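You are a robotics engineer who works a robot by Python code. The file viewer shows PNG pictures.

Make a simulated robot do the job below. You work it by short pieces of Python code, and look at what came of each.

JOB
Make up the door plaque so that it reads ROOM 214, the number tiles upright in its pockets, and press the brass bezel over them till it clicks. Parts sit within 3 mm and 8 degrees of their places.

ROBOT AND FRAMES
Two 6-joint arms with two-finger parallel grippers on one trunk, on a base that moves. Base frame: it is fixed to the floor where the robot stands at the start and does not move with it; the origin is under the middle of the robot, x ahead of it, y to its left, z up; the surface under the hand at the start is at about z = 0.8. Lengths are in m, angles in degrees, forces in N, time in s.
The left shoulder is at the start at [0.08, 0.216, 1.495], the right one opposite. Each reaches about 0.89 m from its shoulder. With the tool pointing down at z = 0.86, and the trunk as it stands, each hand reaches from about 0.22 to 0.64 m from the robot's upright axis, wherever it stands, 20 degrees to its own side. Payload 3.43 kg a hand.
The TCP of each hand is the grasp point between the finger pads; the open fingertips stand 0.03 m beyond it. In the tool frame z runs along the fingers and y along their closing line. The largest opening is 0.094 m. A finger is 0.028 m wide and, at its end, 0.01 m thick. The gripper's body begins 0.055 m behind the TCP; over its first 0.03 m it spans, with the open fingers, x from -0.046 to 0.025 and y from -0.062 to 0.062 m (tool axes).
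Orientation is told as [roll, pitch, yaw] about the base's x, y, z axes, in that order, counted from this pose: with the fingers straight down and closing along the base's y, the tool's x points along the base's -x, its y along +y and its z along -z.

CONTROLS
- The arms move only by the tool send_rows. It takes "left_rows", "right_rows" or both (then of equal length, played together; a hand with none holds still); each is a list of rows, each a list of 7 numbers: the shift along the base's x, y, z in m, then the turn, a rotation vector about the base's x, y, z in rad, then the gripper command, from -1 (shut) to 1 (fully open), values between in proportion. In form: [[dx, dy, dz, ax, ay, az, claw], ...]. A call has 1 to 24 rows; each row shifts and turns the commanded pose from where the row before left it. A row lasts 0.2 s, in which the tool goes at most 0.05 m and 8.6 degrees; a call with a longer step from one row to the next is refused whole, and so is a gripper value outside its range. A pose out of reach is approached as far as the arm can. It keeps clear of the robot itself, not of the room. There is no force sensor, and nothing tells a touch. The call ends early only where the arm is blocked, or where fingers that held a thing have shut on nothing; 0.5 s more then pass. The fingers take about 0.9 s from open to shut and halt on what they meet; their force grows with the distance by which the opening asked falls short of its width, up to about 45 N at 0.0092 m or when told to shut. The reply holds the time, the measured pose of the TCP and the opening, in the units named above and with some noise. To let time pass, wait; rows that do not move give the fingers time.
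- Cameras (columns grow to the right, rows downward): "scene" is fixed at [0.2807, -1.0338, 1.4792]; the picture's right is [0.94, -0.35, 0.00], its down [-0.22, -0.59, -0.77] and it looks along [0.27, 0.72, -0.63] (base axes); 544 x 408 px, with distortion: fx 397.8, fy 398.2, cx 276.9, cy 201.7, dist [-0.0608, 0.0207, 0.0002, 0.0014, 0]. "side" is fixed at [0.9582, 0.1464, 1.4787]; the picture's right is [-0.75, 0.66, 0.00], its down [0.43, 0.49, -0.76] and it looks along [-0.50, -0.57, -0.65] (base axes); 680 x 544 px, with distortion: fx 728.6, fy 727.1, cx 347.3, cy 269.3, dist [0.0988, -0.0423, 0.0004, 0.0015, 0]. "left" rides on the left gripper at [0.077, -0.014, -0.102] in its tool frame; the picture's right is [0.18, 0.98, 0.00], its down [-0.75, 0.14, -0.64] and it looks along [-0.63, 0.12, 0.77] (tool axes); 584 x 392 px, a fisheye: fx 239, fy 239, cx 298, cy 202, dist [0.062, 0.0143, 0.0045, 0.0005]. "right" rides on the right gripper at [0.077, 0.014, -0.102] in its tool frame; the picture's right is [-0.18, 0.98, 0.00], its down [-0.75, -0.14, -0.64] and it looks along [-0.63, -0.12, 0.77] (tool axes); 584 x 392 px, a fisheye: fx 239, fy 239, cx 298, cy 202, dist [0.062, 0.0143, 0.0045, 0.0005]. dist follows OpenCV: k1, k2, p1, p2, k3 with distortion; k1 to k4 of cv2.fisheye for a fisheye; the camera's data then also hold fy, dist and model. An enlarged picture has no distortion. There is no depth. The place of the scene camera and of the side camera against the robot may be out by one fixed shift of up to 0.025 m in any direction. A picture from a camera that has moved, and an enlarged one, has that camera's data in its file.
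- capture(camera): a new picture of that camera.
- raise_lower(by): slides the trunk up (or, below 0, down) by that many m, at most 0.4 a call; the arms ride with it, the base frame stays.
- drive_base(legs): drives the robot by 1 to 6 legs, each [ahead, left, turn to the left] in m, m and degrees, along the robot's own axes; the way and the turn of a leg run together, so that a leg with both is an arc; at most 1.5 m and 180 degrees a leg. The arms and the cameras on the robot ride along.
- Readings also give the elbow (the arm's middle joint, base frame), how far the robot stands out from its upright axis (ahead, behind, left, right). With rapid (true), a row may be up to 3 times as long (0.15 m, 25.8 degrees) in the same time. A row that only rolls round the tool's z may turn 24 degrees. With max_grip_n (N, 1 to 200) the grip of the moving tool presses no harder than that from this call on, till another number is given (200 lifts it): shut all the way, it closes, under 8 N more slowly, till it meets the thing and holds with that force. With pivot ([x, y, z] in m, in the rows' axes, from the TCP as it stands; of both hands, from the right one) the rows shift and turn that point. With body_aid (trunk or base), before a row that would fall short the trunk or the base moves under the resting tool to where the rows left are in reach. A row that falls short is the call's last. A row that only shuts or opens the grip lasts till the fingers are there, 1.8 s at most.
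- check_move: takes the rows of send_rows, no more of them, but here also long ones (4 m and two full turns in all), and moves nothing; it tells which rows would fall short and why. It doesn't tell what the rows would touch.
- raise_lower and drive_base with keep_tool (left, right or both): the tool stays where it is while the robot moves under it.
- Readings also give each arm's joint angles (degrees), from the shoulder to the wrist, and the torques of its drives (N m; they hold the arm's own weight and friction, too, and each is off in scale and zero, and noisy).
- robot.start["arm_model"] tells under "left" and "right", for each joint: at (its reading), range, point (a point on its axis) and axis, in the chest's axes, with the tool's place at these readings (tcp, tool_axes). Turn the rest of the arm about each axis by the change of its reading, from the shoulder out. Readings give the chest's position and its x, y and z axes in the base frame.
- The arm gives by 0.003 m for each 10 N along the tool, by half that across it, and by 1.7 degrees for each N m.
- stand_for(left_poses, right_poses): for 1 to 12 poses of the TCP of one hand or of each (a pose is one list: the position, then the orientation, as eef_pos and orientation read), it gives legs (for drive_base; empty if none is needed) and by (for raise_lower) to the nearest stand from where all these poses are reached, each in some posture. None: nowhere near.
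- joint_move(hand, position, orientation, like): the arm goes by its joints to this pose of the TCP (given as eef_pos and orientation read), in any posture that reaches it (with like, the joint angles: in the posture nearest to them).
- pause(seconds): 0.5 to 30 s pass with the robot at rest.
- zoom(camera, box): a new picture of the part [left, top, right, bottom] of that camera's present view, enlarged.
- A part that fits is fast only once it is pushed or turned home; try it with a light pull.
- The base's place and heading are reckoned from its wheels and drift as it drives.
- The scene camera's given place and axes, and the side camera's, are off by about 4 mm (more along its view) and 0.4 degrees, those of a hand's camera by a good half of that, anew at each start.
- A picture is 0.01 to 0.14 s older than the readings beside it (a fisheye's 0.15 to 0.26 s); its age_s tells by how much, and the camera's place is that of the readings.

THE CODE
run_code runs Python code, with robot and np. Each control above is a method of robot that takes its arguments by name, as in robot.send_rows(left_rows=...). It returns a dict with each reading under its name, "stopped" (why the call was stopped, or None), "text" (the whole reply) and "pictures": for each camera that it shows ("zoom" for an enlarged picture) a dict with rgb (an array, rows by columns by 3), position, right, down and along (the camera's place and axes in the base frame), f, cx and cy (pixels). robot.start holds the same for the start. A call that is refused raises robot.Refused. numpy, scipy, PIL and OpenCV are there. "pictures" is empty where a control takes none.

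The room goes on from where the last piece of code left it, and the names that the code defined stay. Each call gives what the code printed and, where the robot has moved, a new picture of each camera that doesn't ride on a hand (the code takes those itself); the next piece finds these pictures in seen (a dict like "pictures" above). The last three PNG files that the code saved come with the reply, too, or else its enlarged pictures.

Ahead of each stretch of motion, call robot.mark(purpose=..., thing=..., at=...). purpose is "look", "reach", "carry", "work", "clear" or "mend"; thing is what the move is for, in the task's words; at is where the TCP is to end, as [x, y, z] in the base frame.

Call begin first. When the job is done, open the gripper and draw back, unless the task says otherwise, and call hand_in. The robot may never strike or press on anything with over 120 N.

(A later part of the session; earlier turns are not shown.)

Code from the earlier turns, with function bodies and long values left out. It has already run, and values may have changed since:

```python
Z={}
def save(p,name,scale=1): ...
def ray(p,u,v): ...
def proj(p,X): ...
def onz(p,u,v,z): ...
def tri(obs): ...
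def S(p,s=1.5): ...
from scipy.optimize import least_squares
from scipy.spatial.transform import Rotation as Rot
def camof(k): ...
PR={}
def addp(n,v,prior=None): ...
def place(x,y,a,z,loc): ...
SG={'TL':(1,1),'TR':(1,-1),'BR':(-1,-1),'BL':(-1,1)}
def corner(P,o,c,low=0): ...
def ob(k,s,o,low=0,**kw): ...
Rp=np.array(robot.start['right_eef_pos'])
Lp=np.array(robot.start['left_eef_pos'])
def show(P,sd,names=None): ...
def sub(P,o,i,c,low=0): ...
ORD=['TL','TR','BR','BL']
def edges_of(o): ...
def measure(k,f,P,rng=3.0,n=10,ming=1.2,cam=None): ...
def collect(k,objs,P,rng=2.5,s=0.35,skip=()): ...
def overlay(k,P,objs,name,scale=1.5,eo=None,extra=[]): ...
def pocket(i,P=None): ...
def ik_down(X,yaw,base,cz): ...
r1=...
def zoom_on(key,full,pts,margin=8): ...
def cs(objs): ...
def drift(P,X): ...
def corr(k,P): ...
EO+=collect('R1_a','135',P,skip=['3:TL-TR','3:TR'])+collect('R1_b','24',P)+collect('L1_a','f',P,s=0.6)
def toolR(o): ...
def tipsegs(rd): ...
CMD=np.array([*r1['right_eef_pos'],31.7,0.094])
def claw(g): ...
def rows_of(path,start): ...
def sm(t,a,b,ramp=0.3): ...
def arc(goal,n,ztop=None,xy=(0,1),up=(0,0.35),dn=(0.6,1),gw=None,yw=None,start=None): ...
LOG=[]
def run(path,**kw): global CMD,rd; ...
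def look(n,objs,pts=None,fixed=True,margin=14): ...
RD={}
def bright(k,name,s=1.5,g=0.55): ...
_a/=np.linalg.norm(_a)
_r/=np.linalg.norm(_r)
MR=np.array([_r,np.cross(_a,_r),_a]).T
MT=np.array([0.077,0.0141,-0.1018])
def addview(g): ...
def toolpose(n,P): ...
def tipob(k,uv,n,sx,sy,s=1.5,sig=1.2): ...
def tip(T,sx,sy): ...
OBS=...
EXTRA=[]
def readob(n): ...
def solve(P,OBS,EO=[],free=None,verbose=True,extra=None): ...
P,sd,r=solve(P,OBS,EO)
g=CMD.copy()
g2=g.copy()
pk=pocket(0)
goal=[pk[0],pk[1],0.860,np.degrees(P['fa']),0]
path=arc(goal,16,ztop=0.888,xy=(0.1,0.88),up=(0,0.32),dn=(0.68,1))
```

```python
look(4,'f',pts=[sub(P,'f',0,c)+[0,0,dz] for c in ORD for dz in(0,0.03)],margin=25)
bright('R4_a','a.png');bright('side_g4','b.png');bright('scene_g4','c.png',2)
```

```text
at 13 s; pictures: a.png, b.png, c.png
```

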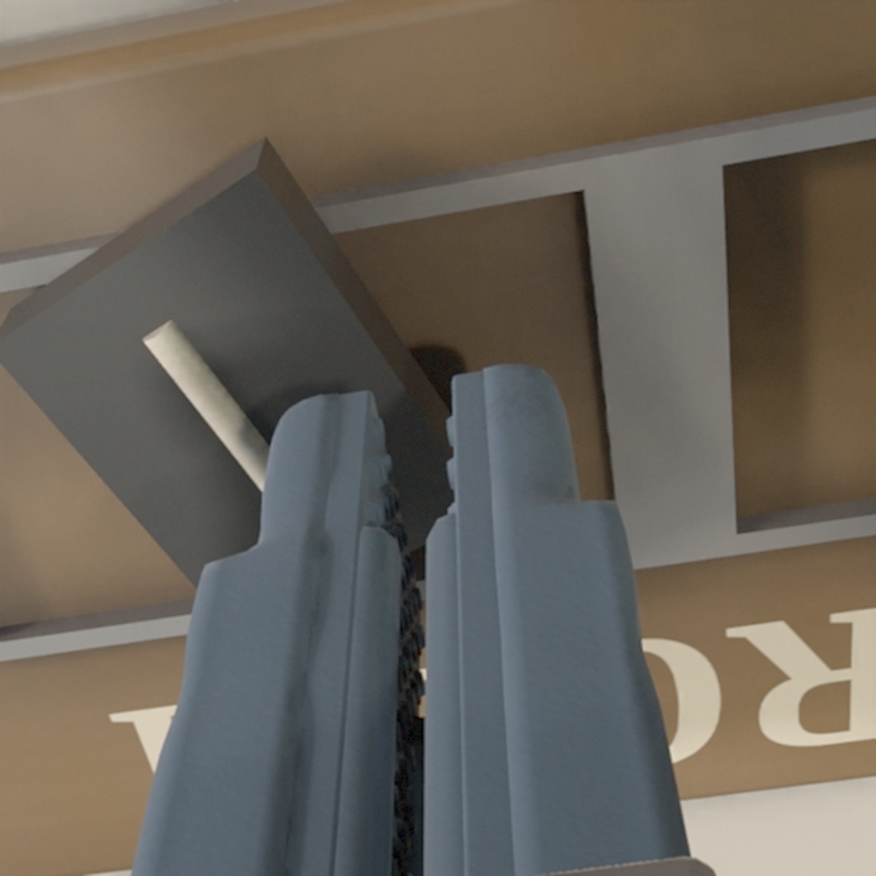

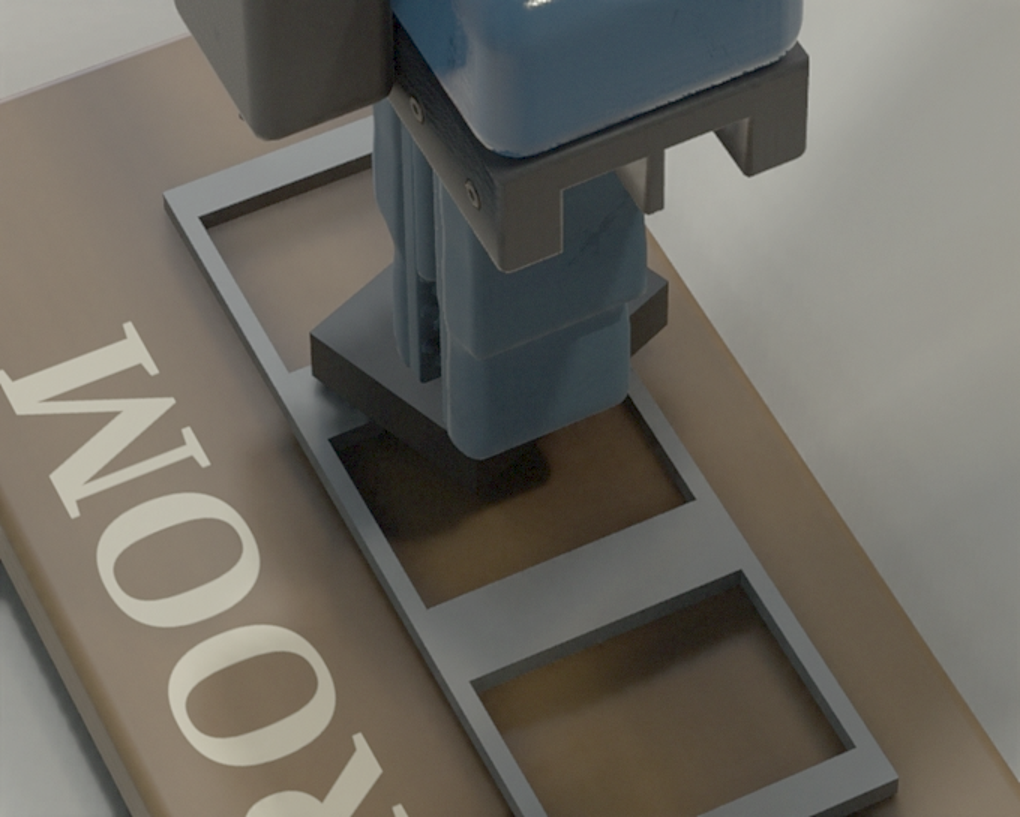

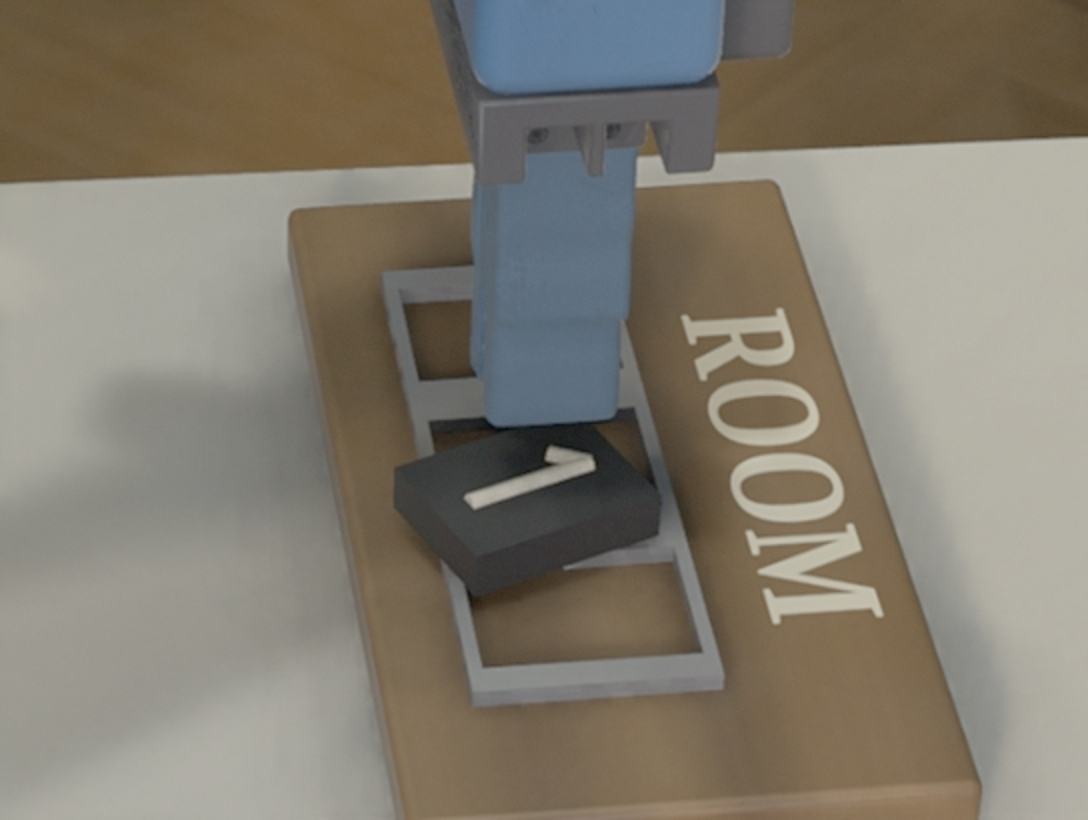

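```python
def corner(P,o,c,low=0):
    d='t' if o[0].isdigit() else o[0]
    return objpt(P,o,[SG[c][0]*P[d+'L']/2,SG[c][1]*P[d+'W']/2,-low*P[d+'H']])
def objpt(P,o,loc):
    d='t' if o[0].isdigit() else o[0];loc=np.array(loc,float)
    if o+'r0' in P: loc=Rot.from_rotvec([P[o+'r0'],P[o+'r1'],0]).apply(loc)
    return place(P[o+'x'],P[o+'y'],P[o+'a'],P.get(o+'z',P[d+'z']),loc)[0]
def sub(P,o,i,c,low=0):
    d='p' if o[0]=='f' else 'w'
    return objpt(P,o,[SG[c][0]*P[d+'L']/2,SG[c][1]*P[d+'W']/2+i*P['pitch'],0])
def newobj(o,x,y,z,a):
    for n,v in zip(['x','y','z','a','r0','r1'],[x,y,z,a,0,0]): addp(o+n,v)
    return [o+n for n in ['x','y','z','a','r0','r1']]
def vw(n): return [f'R{n}#{a}{i}' for a in 'tr' for i in range(3)]
def inhand(o,n,P):
    T,R=toolpose(n,P);c=R.T@(objpt(P,o,[0,0,0])-T);u=R.T@(objpt(P,o,[1,0,0])-objpt(P,o,[0,0,0]));w=R.T@(objpt(P,o,[0,0,1])-objpt(P,o,[0,0,0]))
    print(o,'top centre in tool mm',c*1000,'yaw rel',np.degrees(np.arctan2(u[1],-u[0])).round(2),'tilt',np.degrees(w[:2]))
inhand('1',2,P)
fre=newobj('1h',P['1x'],P['1y'],P['tz'],P['1a']);n0=len(OBS)
ob('R3_a',1.5,'1h',BR=(118,249),BL=(652,156),TR=(275,768));ob('R3_a',1.5,'1h',1,BR=(136,183),BL=(640,93))
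tmp=OBS[n0:];OBS=OBS[:n0]
P,sd,r=solve(P,tmp,[],free=fre,extra=[]);show(P,sd);inhand('1h',3,P)
fre=newobj('1d',0.61,-0.26,0.832,0.2)
ob('R4_a',1.5,'1d',BL=(257,169));ob('R4_a',1.5,'1d',1,BL=(266,137))
ob('side_g4',1.5,'1d',TR=(310,332),BL=(668,281));ob('side_g4',1.5,'1d',1,TR=(312,375),BL=(667,323))
ob('scene_g4',2,'1d',BL=(395,468),BR=(477,557),TR=(660,493));ob('scene_g4',2,'1d',1,BL=(394,508),BR=(474,596),TR=(657,533))
tmp=OBS[n0:];OBS=OBS[:n0]
P,sd,r=solve(P,tmp,[],free=fre+vw(4),extra=[]);show(P,sd);print(r)
overlay('R4_a',P,['f','1d'],'a.png');overlay('side_g4',P,['f','1d'],'b.png');overlay('scene_g4',P,['f','1d'],'c.png',2)
```

```text
1 top centre in tool mm [ 0.0878  0.3056 25.2188] yaw rel 0.05 tilt [0.04  0.089]
rms 0.22817104230337298 16
1hx 489.9±0.2; 1hy -522.2±0.1; 1hz 819.1±0.3; 1ha 21.06±0.17; 1hr0 0.14±0.47; 1hr1 -0.06±0.32
1h top centre in tool mm [-0.9187 -0.0464 23.0573] yaw rel -0.02 tilt [ 0.2126 -0.1198]
rms 0.46356144270874017 36
1dx 610.2±0.1; 1dy -258.4±0.1; 1dz 832.2±0.2; 1da 7.88±0.28; 1dr0 -0.33±0.57; 1dr1 -0.13±0.46; R4#t0 -0.1±0.3; R4#t1 -0.7±0.4; R4#t2 -0.3±0.5; R4#r0 0.07±0.10; R4#r1 -0.02±0.09; R4#r2 0.00±0.10
[-0.1341 -0.2167  0.0562 -0.1447 -0.4647  0.1283  0.3694 -0.2145 -0.5966 -0.0399  0.2049  0.2682 -1.0002 -0.0642 -0.3418 -0.2992  0.538   0.3625
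 -0.6871 -0.45    0.6967 -0.008   0.9941  0.0361  0.0002  0.0016  0.0002 -0.0624 -0.0057 -0.0022 -0.2738 -1.4342 -0.5389  0.7266 -0.1571  0.0215]
at 13 s; pictures: a.png, b.png, c.png
```

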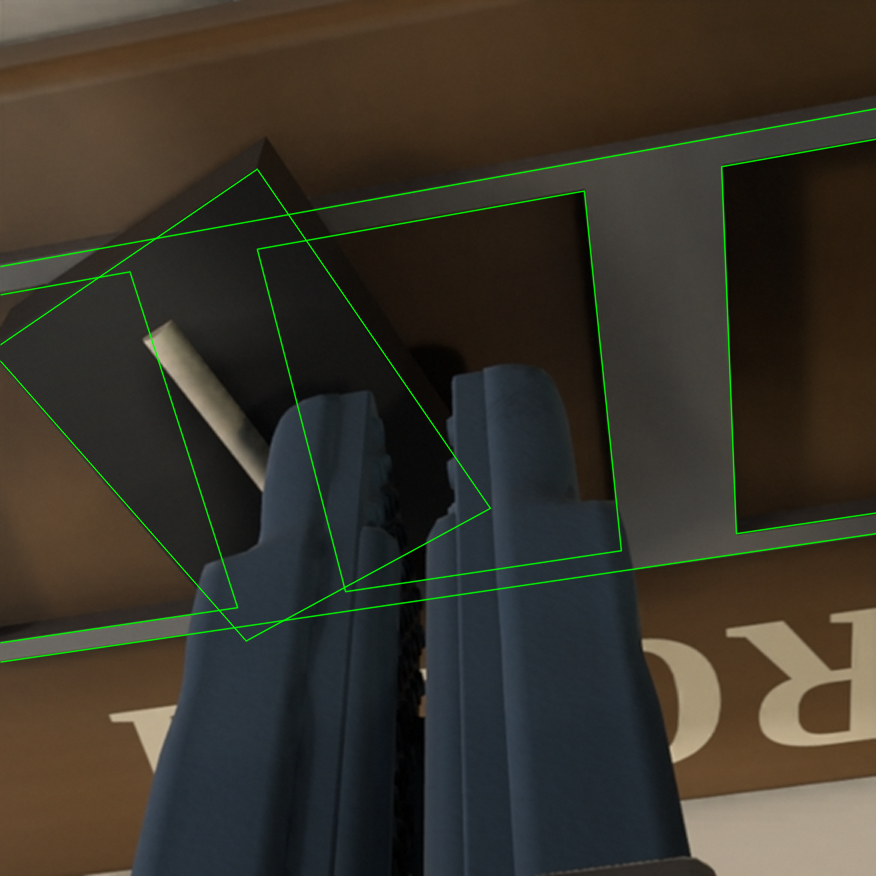

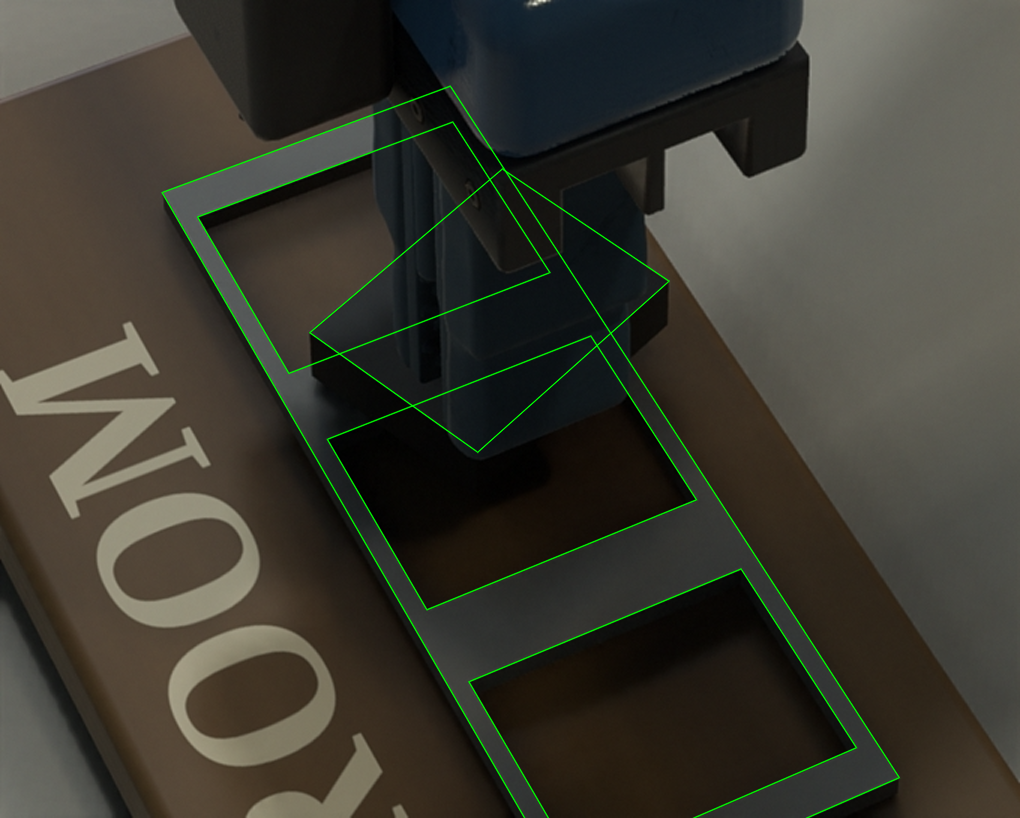

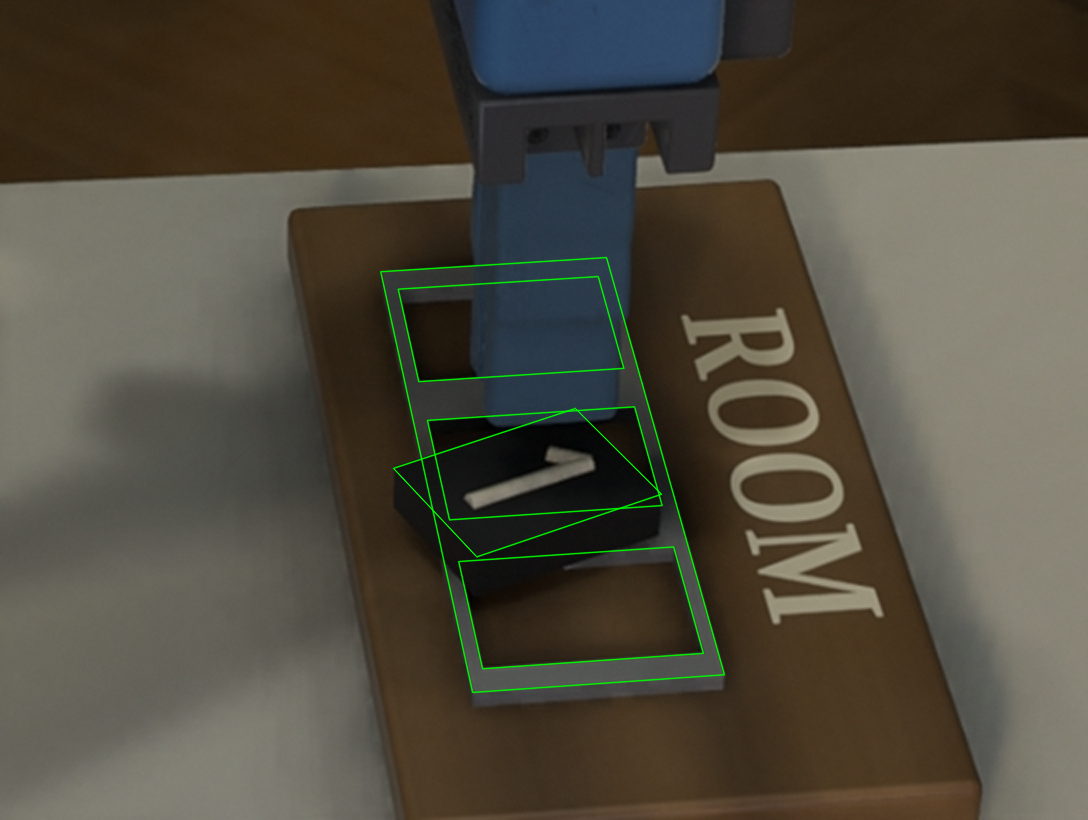

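```python
e=collect('R4_a','f',P,rng=3,s=0.5,skip=['f-1','f0:TR-BR']);print([x[4] for x in e]);EO+=e;readob(4)
FIX=set(n for n in P if n.startswith(('1h','1d','R3#')))
P,sd,r=solve(P,OBS,EO,free=[n for n in P if n not in FIX]);show(P,sd,[n for n in P if n.startswith(('right','f','p','t'))])
P,sd,r=solve(P,tmp,[],free=fre,extra=[]);show(P,sd)
def rpy(R): return Rot.from_matrix(R@np.diag([-1,1,-1.])).as_euler('xyz',degrees=True)
T,R=toolpose(4,P);print(T,rpy(R))
CMD=np.array([*T,(rpy(R)[2]-14.0)/2,0.052])
goal=np.array([P['1dx'],P['1dy'],P['1dz']+0.0215,np.degrees(P['1da']),0.052])
path=arc(goal,9,ztop=CMD[2],xy=(0,0.65),dn=(0.5,1));print(path)
robot.mark(purpose='mend',thing='number tile 1',at=[float(v) for v in goal[:3]])
run(path)
look(5,['1d'])
```

```text
['f:TL-TR', 'f:BR-BL', 'f0:BR-BL', 'f0:BL-TL', 'f1:TL-TR', 'f1:TR-BR', 'f1:BR-BL']
rms 0.6020136795209474 584
right_t0 -0.4±0.3; right_r0 0.01±0.08; right_t1 0.5±0.6; right_r1 -0.01±0.09; right_t2 1.3±0.7; right_r2 -0.15±0.08; tz 818.4±0.9; tL 46.1±0.1; tW 36.1±0.1; tH 10.7±0.2; fx 623.1±0.4; fy -238.6±0.3; fa -14.34±0.08; fz 820.4±0.9; fL 53.3±0.1; fW 156.1±0.2; fH 4.0±0.6; pL 47.1±0.1; pW 37.0±0.1; pitch 52.0±0.1; tipw 27.1±0.2; tipy 0.8±0.1; tipz 30.6±0.9
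rms 0.4998602693999053 30
1dx 610.6±0.1; 1dy -258.4±0.1; 1dz 832.5±0.2; 1da 7.66±0.23; 1dr0 -0.08±0.54; 1dr1 -0.13±0.46
[ 0.6219 -0.2403  0.8728] [  0.0856   0.3148 -13.7898]
[[  0.6211  -0.2415   0.8728 -11.4614   0.052 ]
 [  0.6188  -0.2452   0.8728  -7.1256   0.052 ]
 [  0.616   -0.2496   0.8728  -2.7899   0.052 ]
 [  0.6133  -0.2541   0.8728   1.5459   0.052 ]
 [  0.6112  -0.2574   0.8723   5.8799   0.052 ]
 [  0.6106  -0.2584   0.8685   7.6648   0.052 ]
 [  0.6106  -0.2584   0.8615   7.6648   0.052 ]
 [  0.6106  -0.2584   0.8558   7.6648   0.052 ]
 [  0.6106  -0.2584   0.854    7.6648   0.052 ]]
t 14.7 cmd [ 0.6106 -0.2584  0.854   7.6648  0.052 ] 
  meas [0.6101, -0.2585, 0.8543] [0.3, 0.2, 7.6] 0.0524 err mm [-0.4897 -0.1485  0.3486] 
  tq [0.12, 11.82, -0.41, 6.52, 0.02, 0.06, 0.01] q [15.6, 16.2, 0.0, 72.0, 0.3, -88.4, 8.6] chest [-0.0054, -0.2446, 1.4448] None
at 15 s; pictures: scene, side, a.png, b.png, c.png
```

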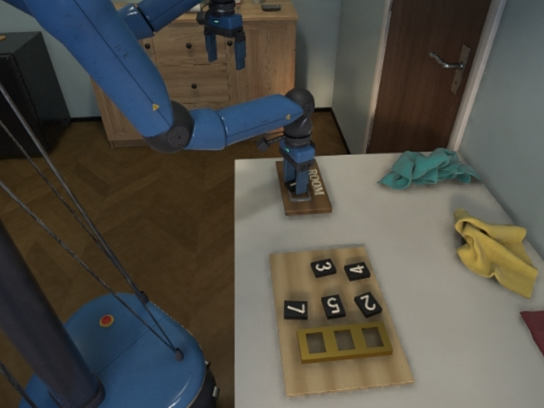

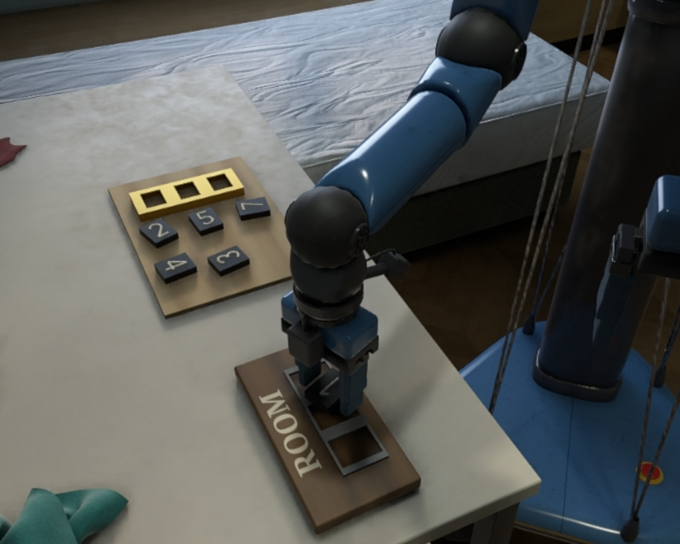

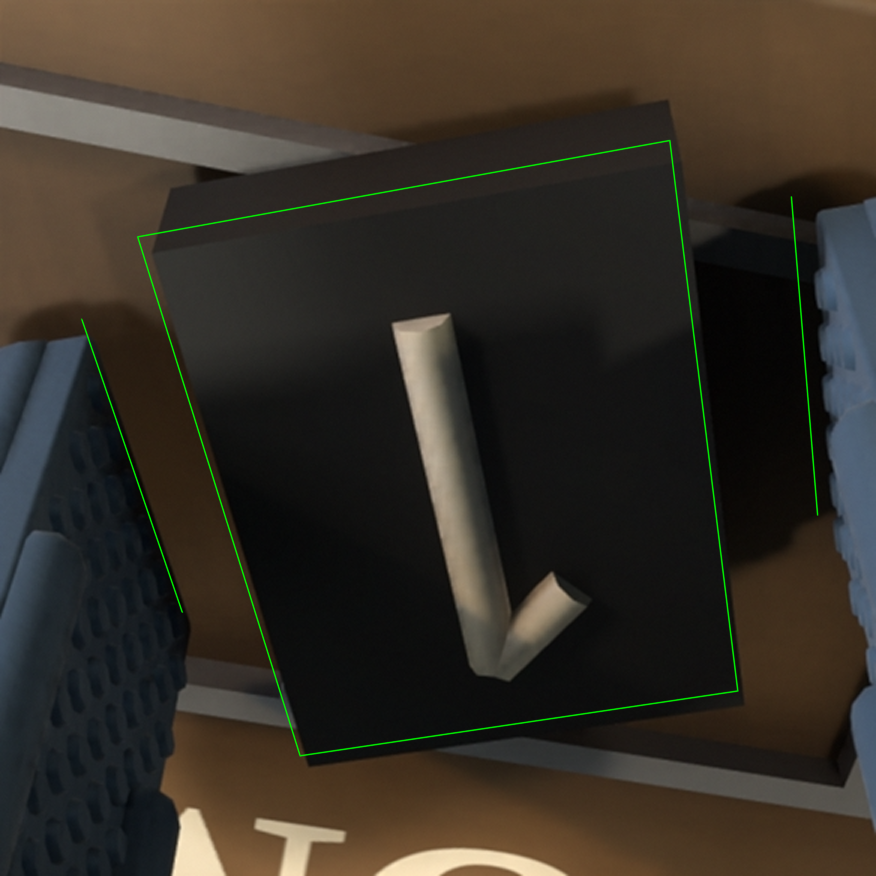

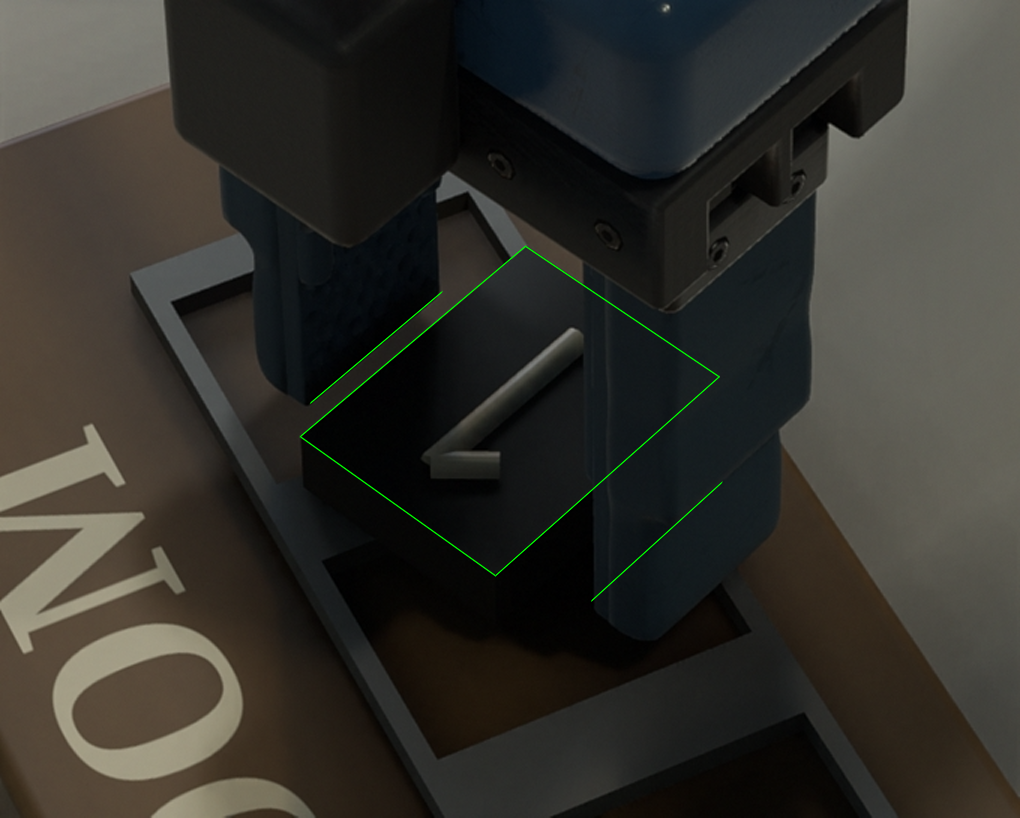

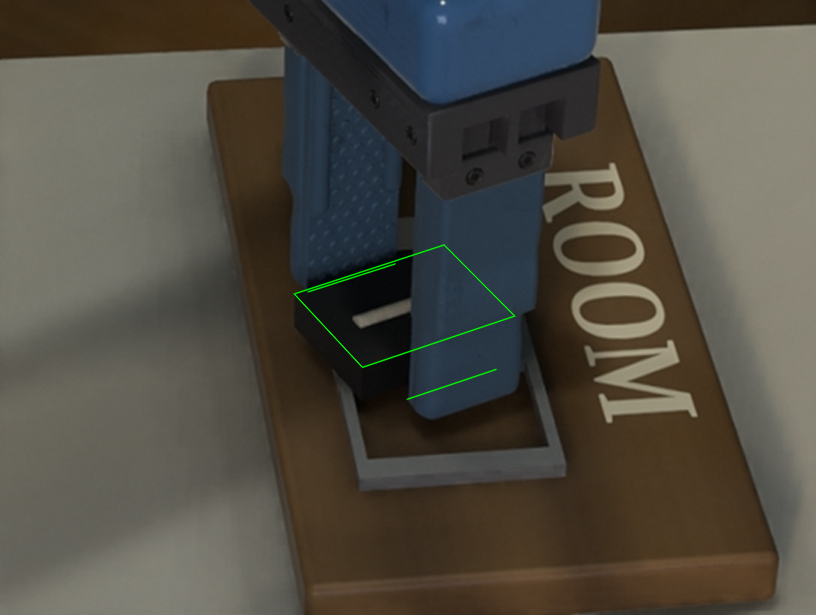

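```python
def run(path,tilt=None,**kw):
    global CMD,rd
    path=np.atleast_2d(np.array(path,float))
    for i in range(0,len(path),24):
        ch=path[i:i+24];rows=rows_of(ch,CMD)
        if tilt is not None and i==0: rows[0][3]=float(np.radians(tilt[0]));rows[0][4]=float(np.radians(tilt[1]))
        rd=robot.send_rows(right_rows=rows,**kw);CMD=ch[-1].copy()
        LOG.append((CMD.copy(),{k:v for k,v in rd.items() if k not in('pictures',)}))
        print('t',rd['t'],'cmd',CMD,'\n  meas',rd['right_eef_pos'],rd['right_orientation'],rd['right_finger_gap'],'err mm',(np.array(rd['right_eef_pos'])-CMD[:3])*1000,'\n  tq',rd['right_joint torques'],'q',rd['right_joint angles'],'chest',rd['chest position'],rd['stopped'])
        if rd['stopped']: raise RuntimeError('stopped')
    return rd
g=CMD.copy();g[4]=0.044;g2=g.copy();g2[4]=0
run([g,g2],tilt=(-0.2,-0.2),max_grip_n=32)
assert 0.031<rd['right_finger_gap']<0.038
HB=[235,95,365,215]
def snap(n):
    g=f'R{n}';Z[g]=robot.capture(camera='right')['pictures']['right'];addview(g);RD[n]=rd
    Z[g+'_h']=robot.zoom(camera='right',box=HB)['pictures']['zoom']
snap(6)
pk=pocket(0);goal=[pk[0],pk[1],CMD[2]+0.003,np.degrees(P['fa']),0]
robot.mark(purpose='carry',thing='number tile 1',at=[float(pk[0]),float(pk[1]),0.851])
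run(arc(goal,7,ztop=CMD[2]+0.006,xy=(0.15,0.95),up=(0,0.3),dn=(0.6,1)))
snap(7)
zoom_on('side_g7','side_full',[sub(P,'f',0,c)+[0,0,dz] for c in ORD for dz in(0,0.015)],25)
zoom_on('scene_g7','scene_full',[sub(P,'f',0,c)+[0,0,dz] for c in ORD for dz in(0,0.015)],25)
bright('R6_h','a.png');bright('R7_h','b.png');bright('side_g7','c.png')
```

```text
t 15.9 cmd [ 0.6106 -0.2584  0.854   7.6648  0.    ] 
  meas [0.6112, -0.2593, 0.8535] [0.1, -0.2, 7.5] 0.0347 err mm [ 0.6103 -0.9485 -0.4514] 
  tq [0.24, 11.84, -0.39, 6.31, 0.06, -0.01, -0.03] q [15.6, 16.0, 0.0, 72.2, 0.1, -88.1, 8.6] chest [-0.0053, -0.2446, 1.4448] None
t 17.6 cmd [  0.6231  -0.2386   0.857  -14.3375   0.    ] 
  meas [0.6224, -0.238, 0.8567] [-0.1, 0.1, -14.4] 0.0347 err mm [-0.6791  0.6011 -0.2514] 
  tq [0.14, 12.81, -0.33, 6.58, 0.08, -0.03, -0.04] q [13.6, 19.2, 0.0, 68.1, -0.1, -87.5, 32.6] chest [-0.0052, -0.2445, 1.4448] None
at 18 s; pictures: scene, side, a.png, b.png, c.png
```

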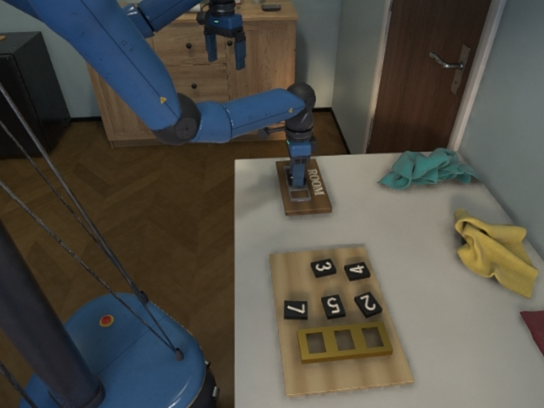

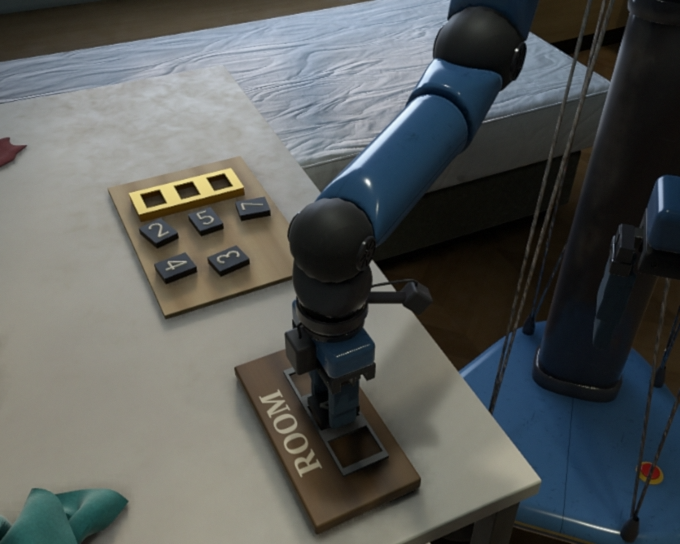

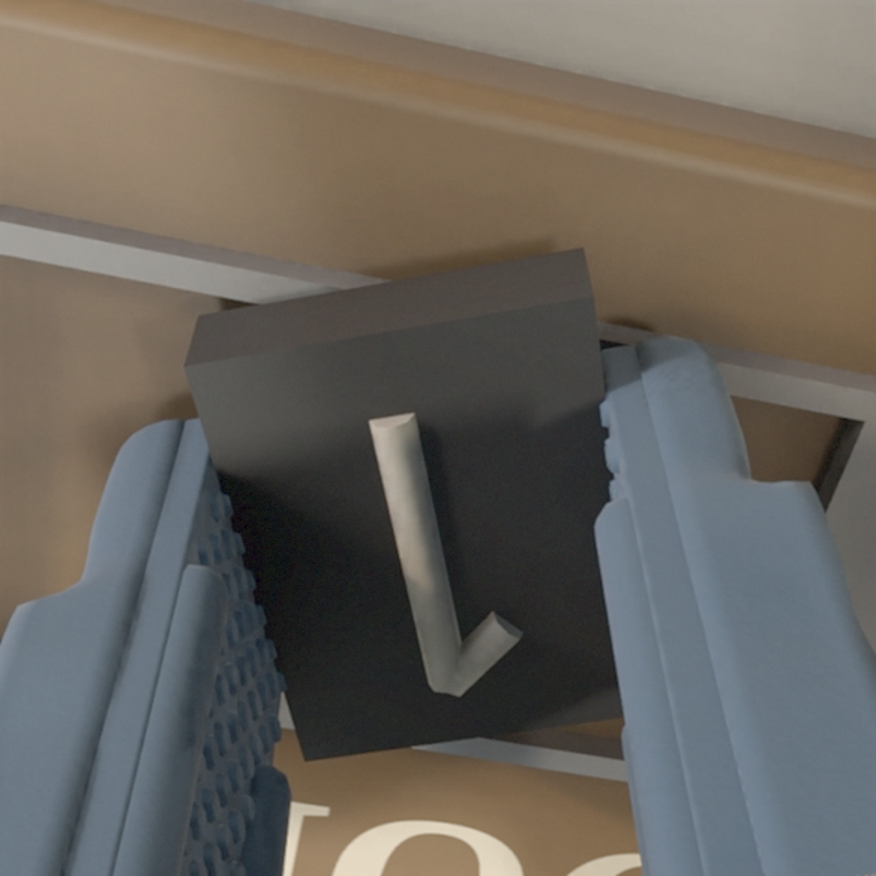

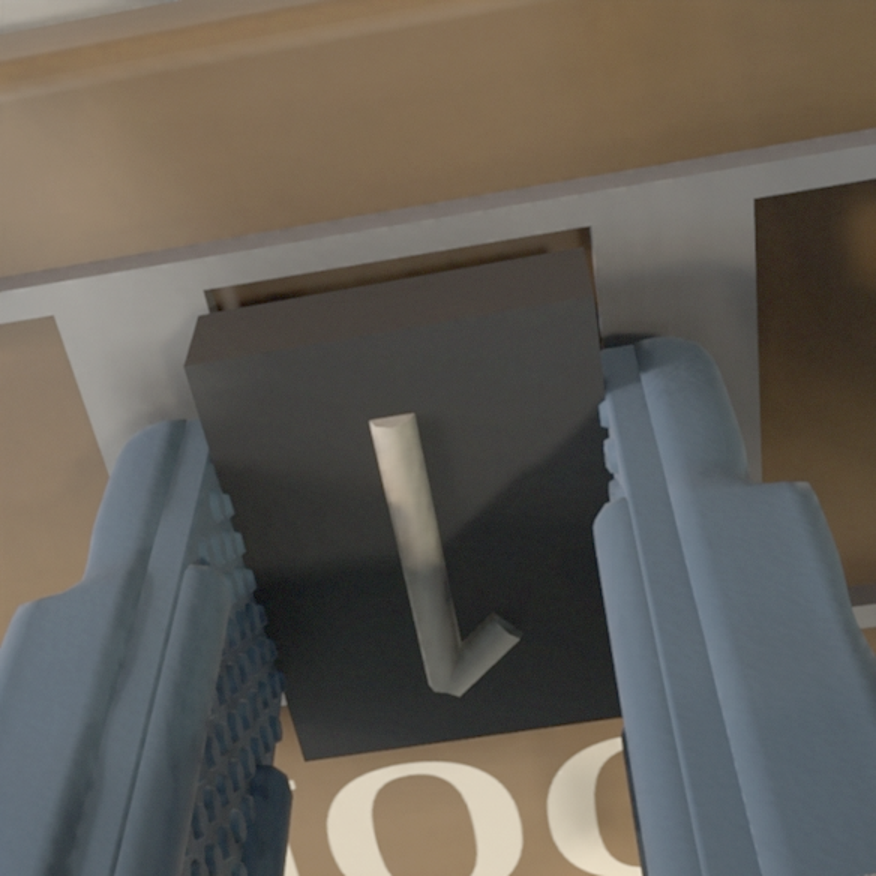

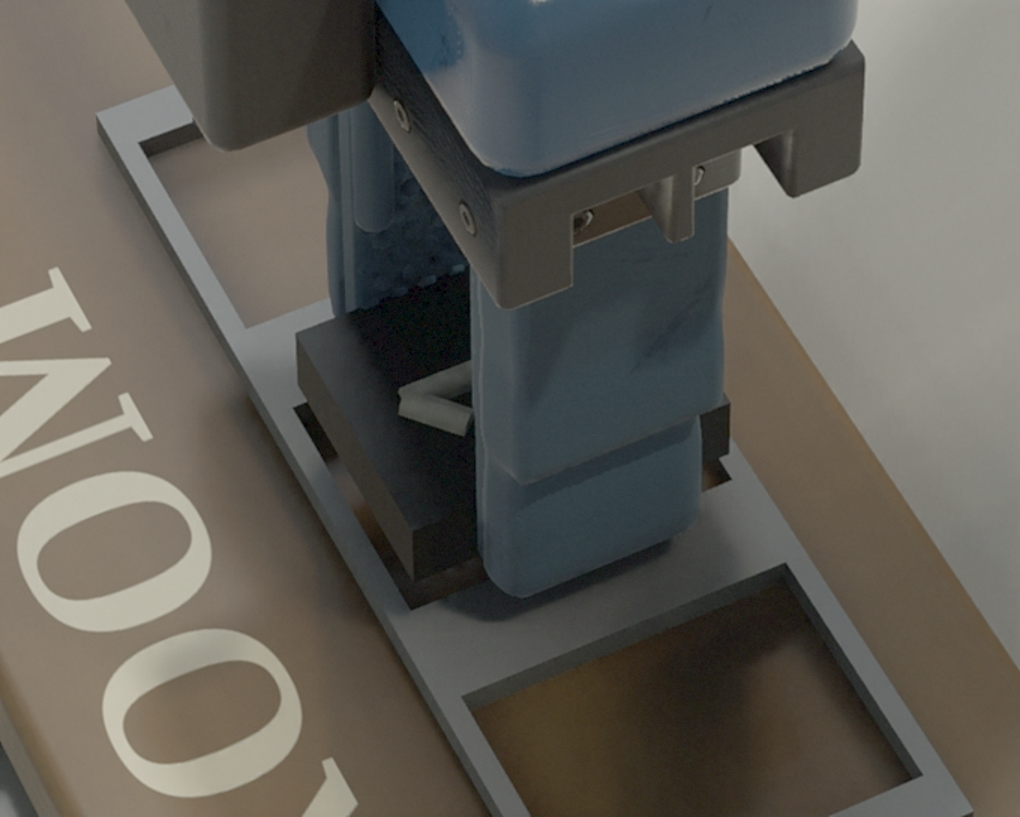

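```python
def lowedge(o,a,b): return (lambda P:np.array([corner(P,o,a,1),corner(P,o,b,1)])),f'{o}:low{a}-{b}'
def pts_obs(lst):
    global OBS
    n0=len(OBS)
    for k,s,o,low,kw in lst: ob(k,s,o,low,**kw)
    t=OBS[n0:];OBS=OBS[:n0];return t
def pkob(k,s,lst): return [(k,S(uv,s),(lambda P,i=i,c=c:sub(P,'f',i,c)),1.,'pk') for i,c,uv in lst]
def offs(o,i,depth=0.0105):
    c=objpt(P,o,[0,0,-depth]);d=c-pocket(i);a=P['fa']
    print(o,'lower edge centre - pocket: world mm',d*1000,'along up/left',np.round([1000*(d[0]*np.cos(a)+d[1]*np.sin(a)),1000*(-d[0]*np.sin(a)+d[1]*np.cos(a))],2),'yaw',np.degrees(P[o+'a']-a).round(2));return d
fre=newobj('1h',*pocket(0)[:2],0.8355,P['fa'])
t=pts_obs([('R7_h',1.5,'1h',0,dict(BR=(185,367),BL=(594,296),TR=(305,760))),('R7_h',1.5,'1h',1,dict(BR=(199,316),BL=(584,248))),
 ('side_g7',1.5,'1h',0,dict(TR=(296,332),TL=(414,532),BL=(731,405))),('side_g7',1.5,'1h',1,dict(TR=(297,384),TL=(414,581),BL=(729,453)))])
t+=pkob('R7_h',1.5,[(0,'BR',(204,290)),(0,'BL',(591,226)),(1,'BR',(754,199)),(-1,'BL',(54,316))])
P,sd,r=solve(P,t,[],free=fre+vw(7),extra=[]);show(P,sd);print(r[:2*len(t)]);d=offs('1h',0);inhand('1h',7,P)
T,R=toolpose(7,P);print(T,rpy(R))
print([ (proj(corr('side_g7',P),sub(P,'f',0,c))[0]+0.5)*1.5-0.5 for c in ORD])
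overlay('R7_h',P,['f','1h'],'a.png');overlay('side_g7',P,['f','1h'],'b.png');overlay('scene_g7',P,['f','1h'],'c.png',2)
```

```text
rms 0.9975039295777737 42
1hx 622.7±0.1; 1hy -238.7±0.1; 1hz 835.8±0.2; 1ha -14.20±0.17; 1hr0 -0.53±0.34; 1hr1 0.22±0.31; R7#t0 -0.1±0.3; R7#t1 -1.2±0.3; R7#t2 0.1±0.3; R7#r0 0.02±0.10; R7#r1 0.04±0.09; R7#r2 -0.41±0.15
[ 0.1083 -0.543   0.5266 -0.7815  0.384   0.4694 -0.0036 -0.2078  0.1918 -0.5979 -1.1182  0.2459 -1.2547 -0.0767 -0.3692 -1.981  -0.1836 -0.6118
 -0.3101  0.9054  0.0207 -0.2373  0.0032  1.7309 -0.9583 -0.2126 -1.0085 -1.0635  0.5852  1.652 ]
1h lower edge centre - pocket: world mm [-0.4475 -0.2112  4.9062] along up/left [-0.38 -0.32] yaw 0.14
1h top centre in tool mm [ 0.0296  0.0865 21.4931] yaw rel -0.17 tilt [-0.1711  0.1674]
[ 0.6228 -0.2387  0.8573] [ -0.3636   0.052  -14.0308]
[array([410.1112, 610.4778]), array([291.4463, 407.1934]), array([605.8964, 283.9312]), array([731.9114, 479.2727])]
at 18 s; pictures: a.png, b.png, c.png
```

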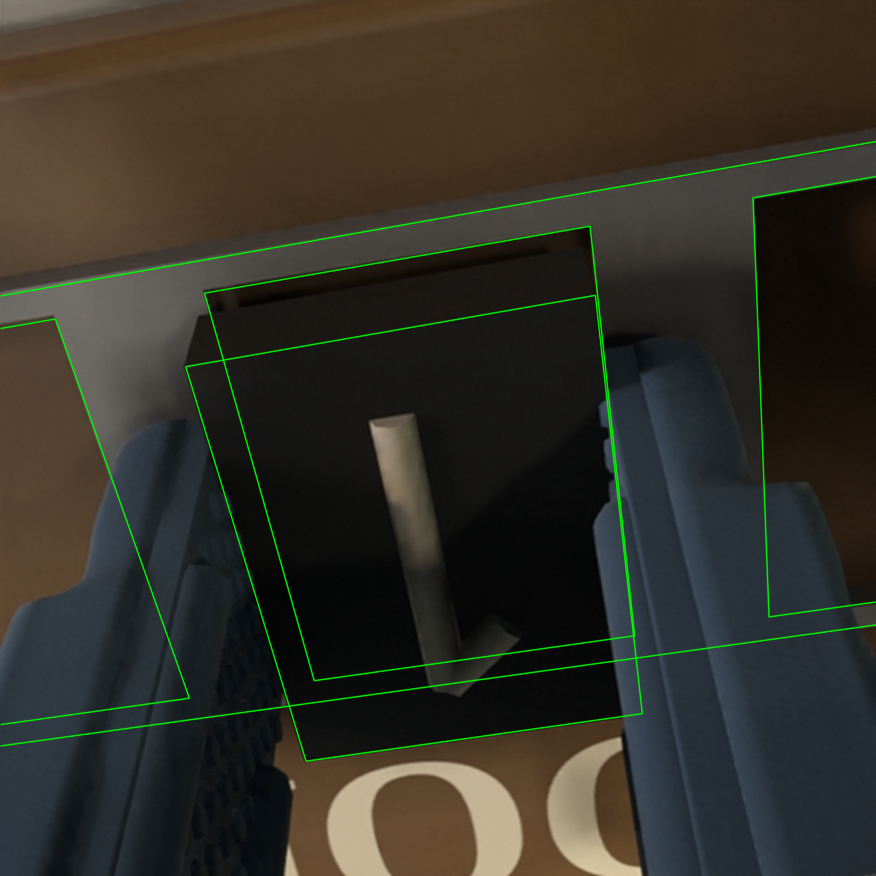

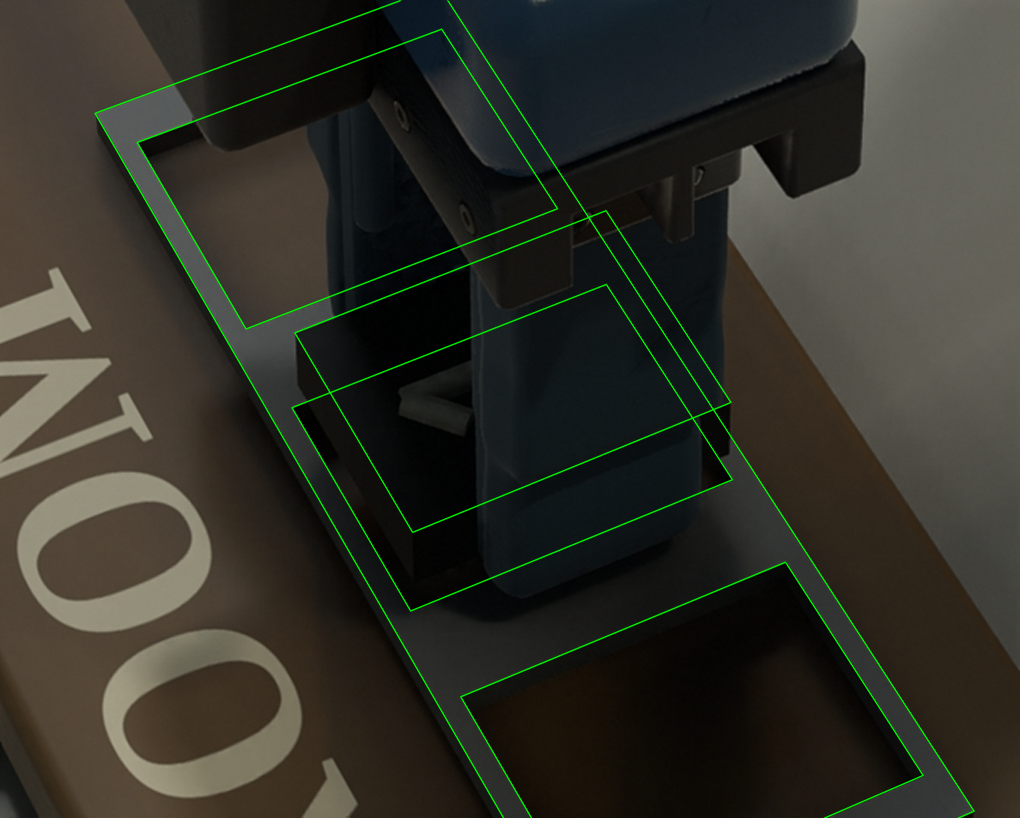

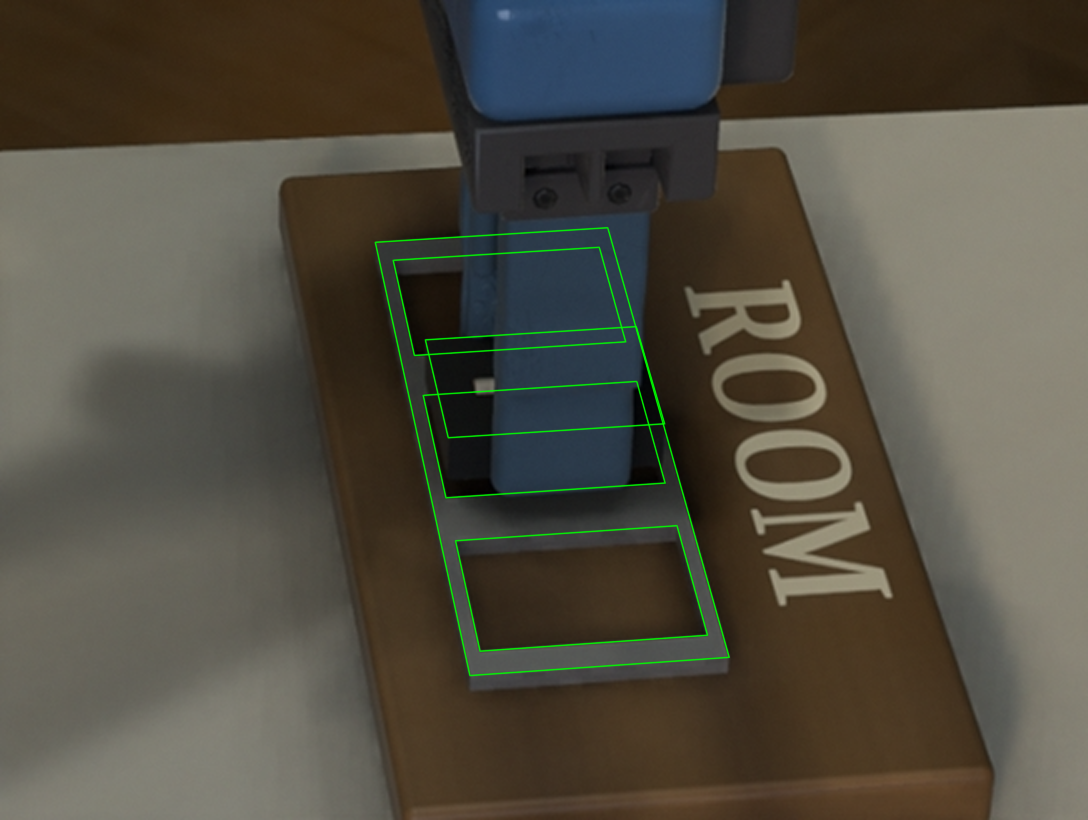

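```python
goal=CMD+[0.0003,0.0002,-0.006,0,0]
run(arc(goal,4))
snap(8)
def fixedz(n,i):
    pts=[sub(P,'f',i,c)+[0,0,dz] for c in ORD for dz in(0,0.015)]
    zoom_on(f'side_g{n}','side_full',pts,25);zoom_on(f'scene_g{n}','scene_full',pts,25)
fixedz(8,0)
newobj('1s',*pocket(0)[:2],P['fz']+0.008,P['fa'])
bright('R8_h','a.png');overlay('side_g8',P,['1s'],'b.png');bright('side_g8','c.png')
```

```text
t 18.7 cmd [  0.6234  -0.2384   0.851  -14.3375   0.    ] 
  meas [0.6224, -0.2383, 0.8529] [-0.1, 0.1, -14.3] 0.0347 err mm [-0.9791  0.1011  1.9486] 
  tq [0.22, 13.53, -0.34, 5.96, 0.11, 0.16, -0.04] q [13.6, 19.6, 0.0, 66.6, -0.1, -86.3, 32.5] chest [-0.0054, -0.2446, 1.4448] None
at 19 s; pictures: scene, side, a.png, b.png, c.png
```

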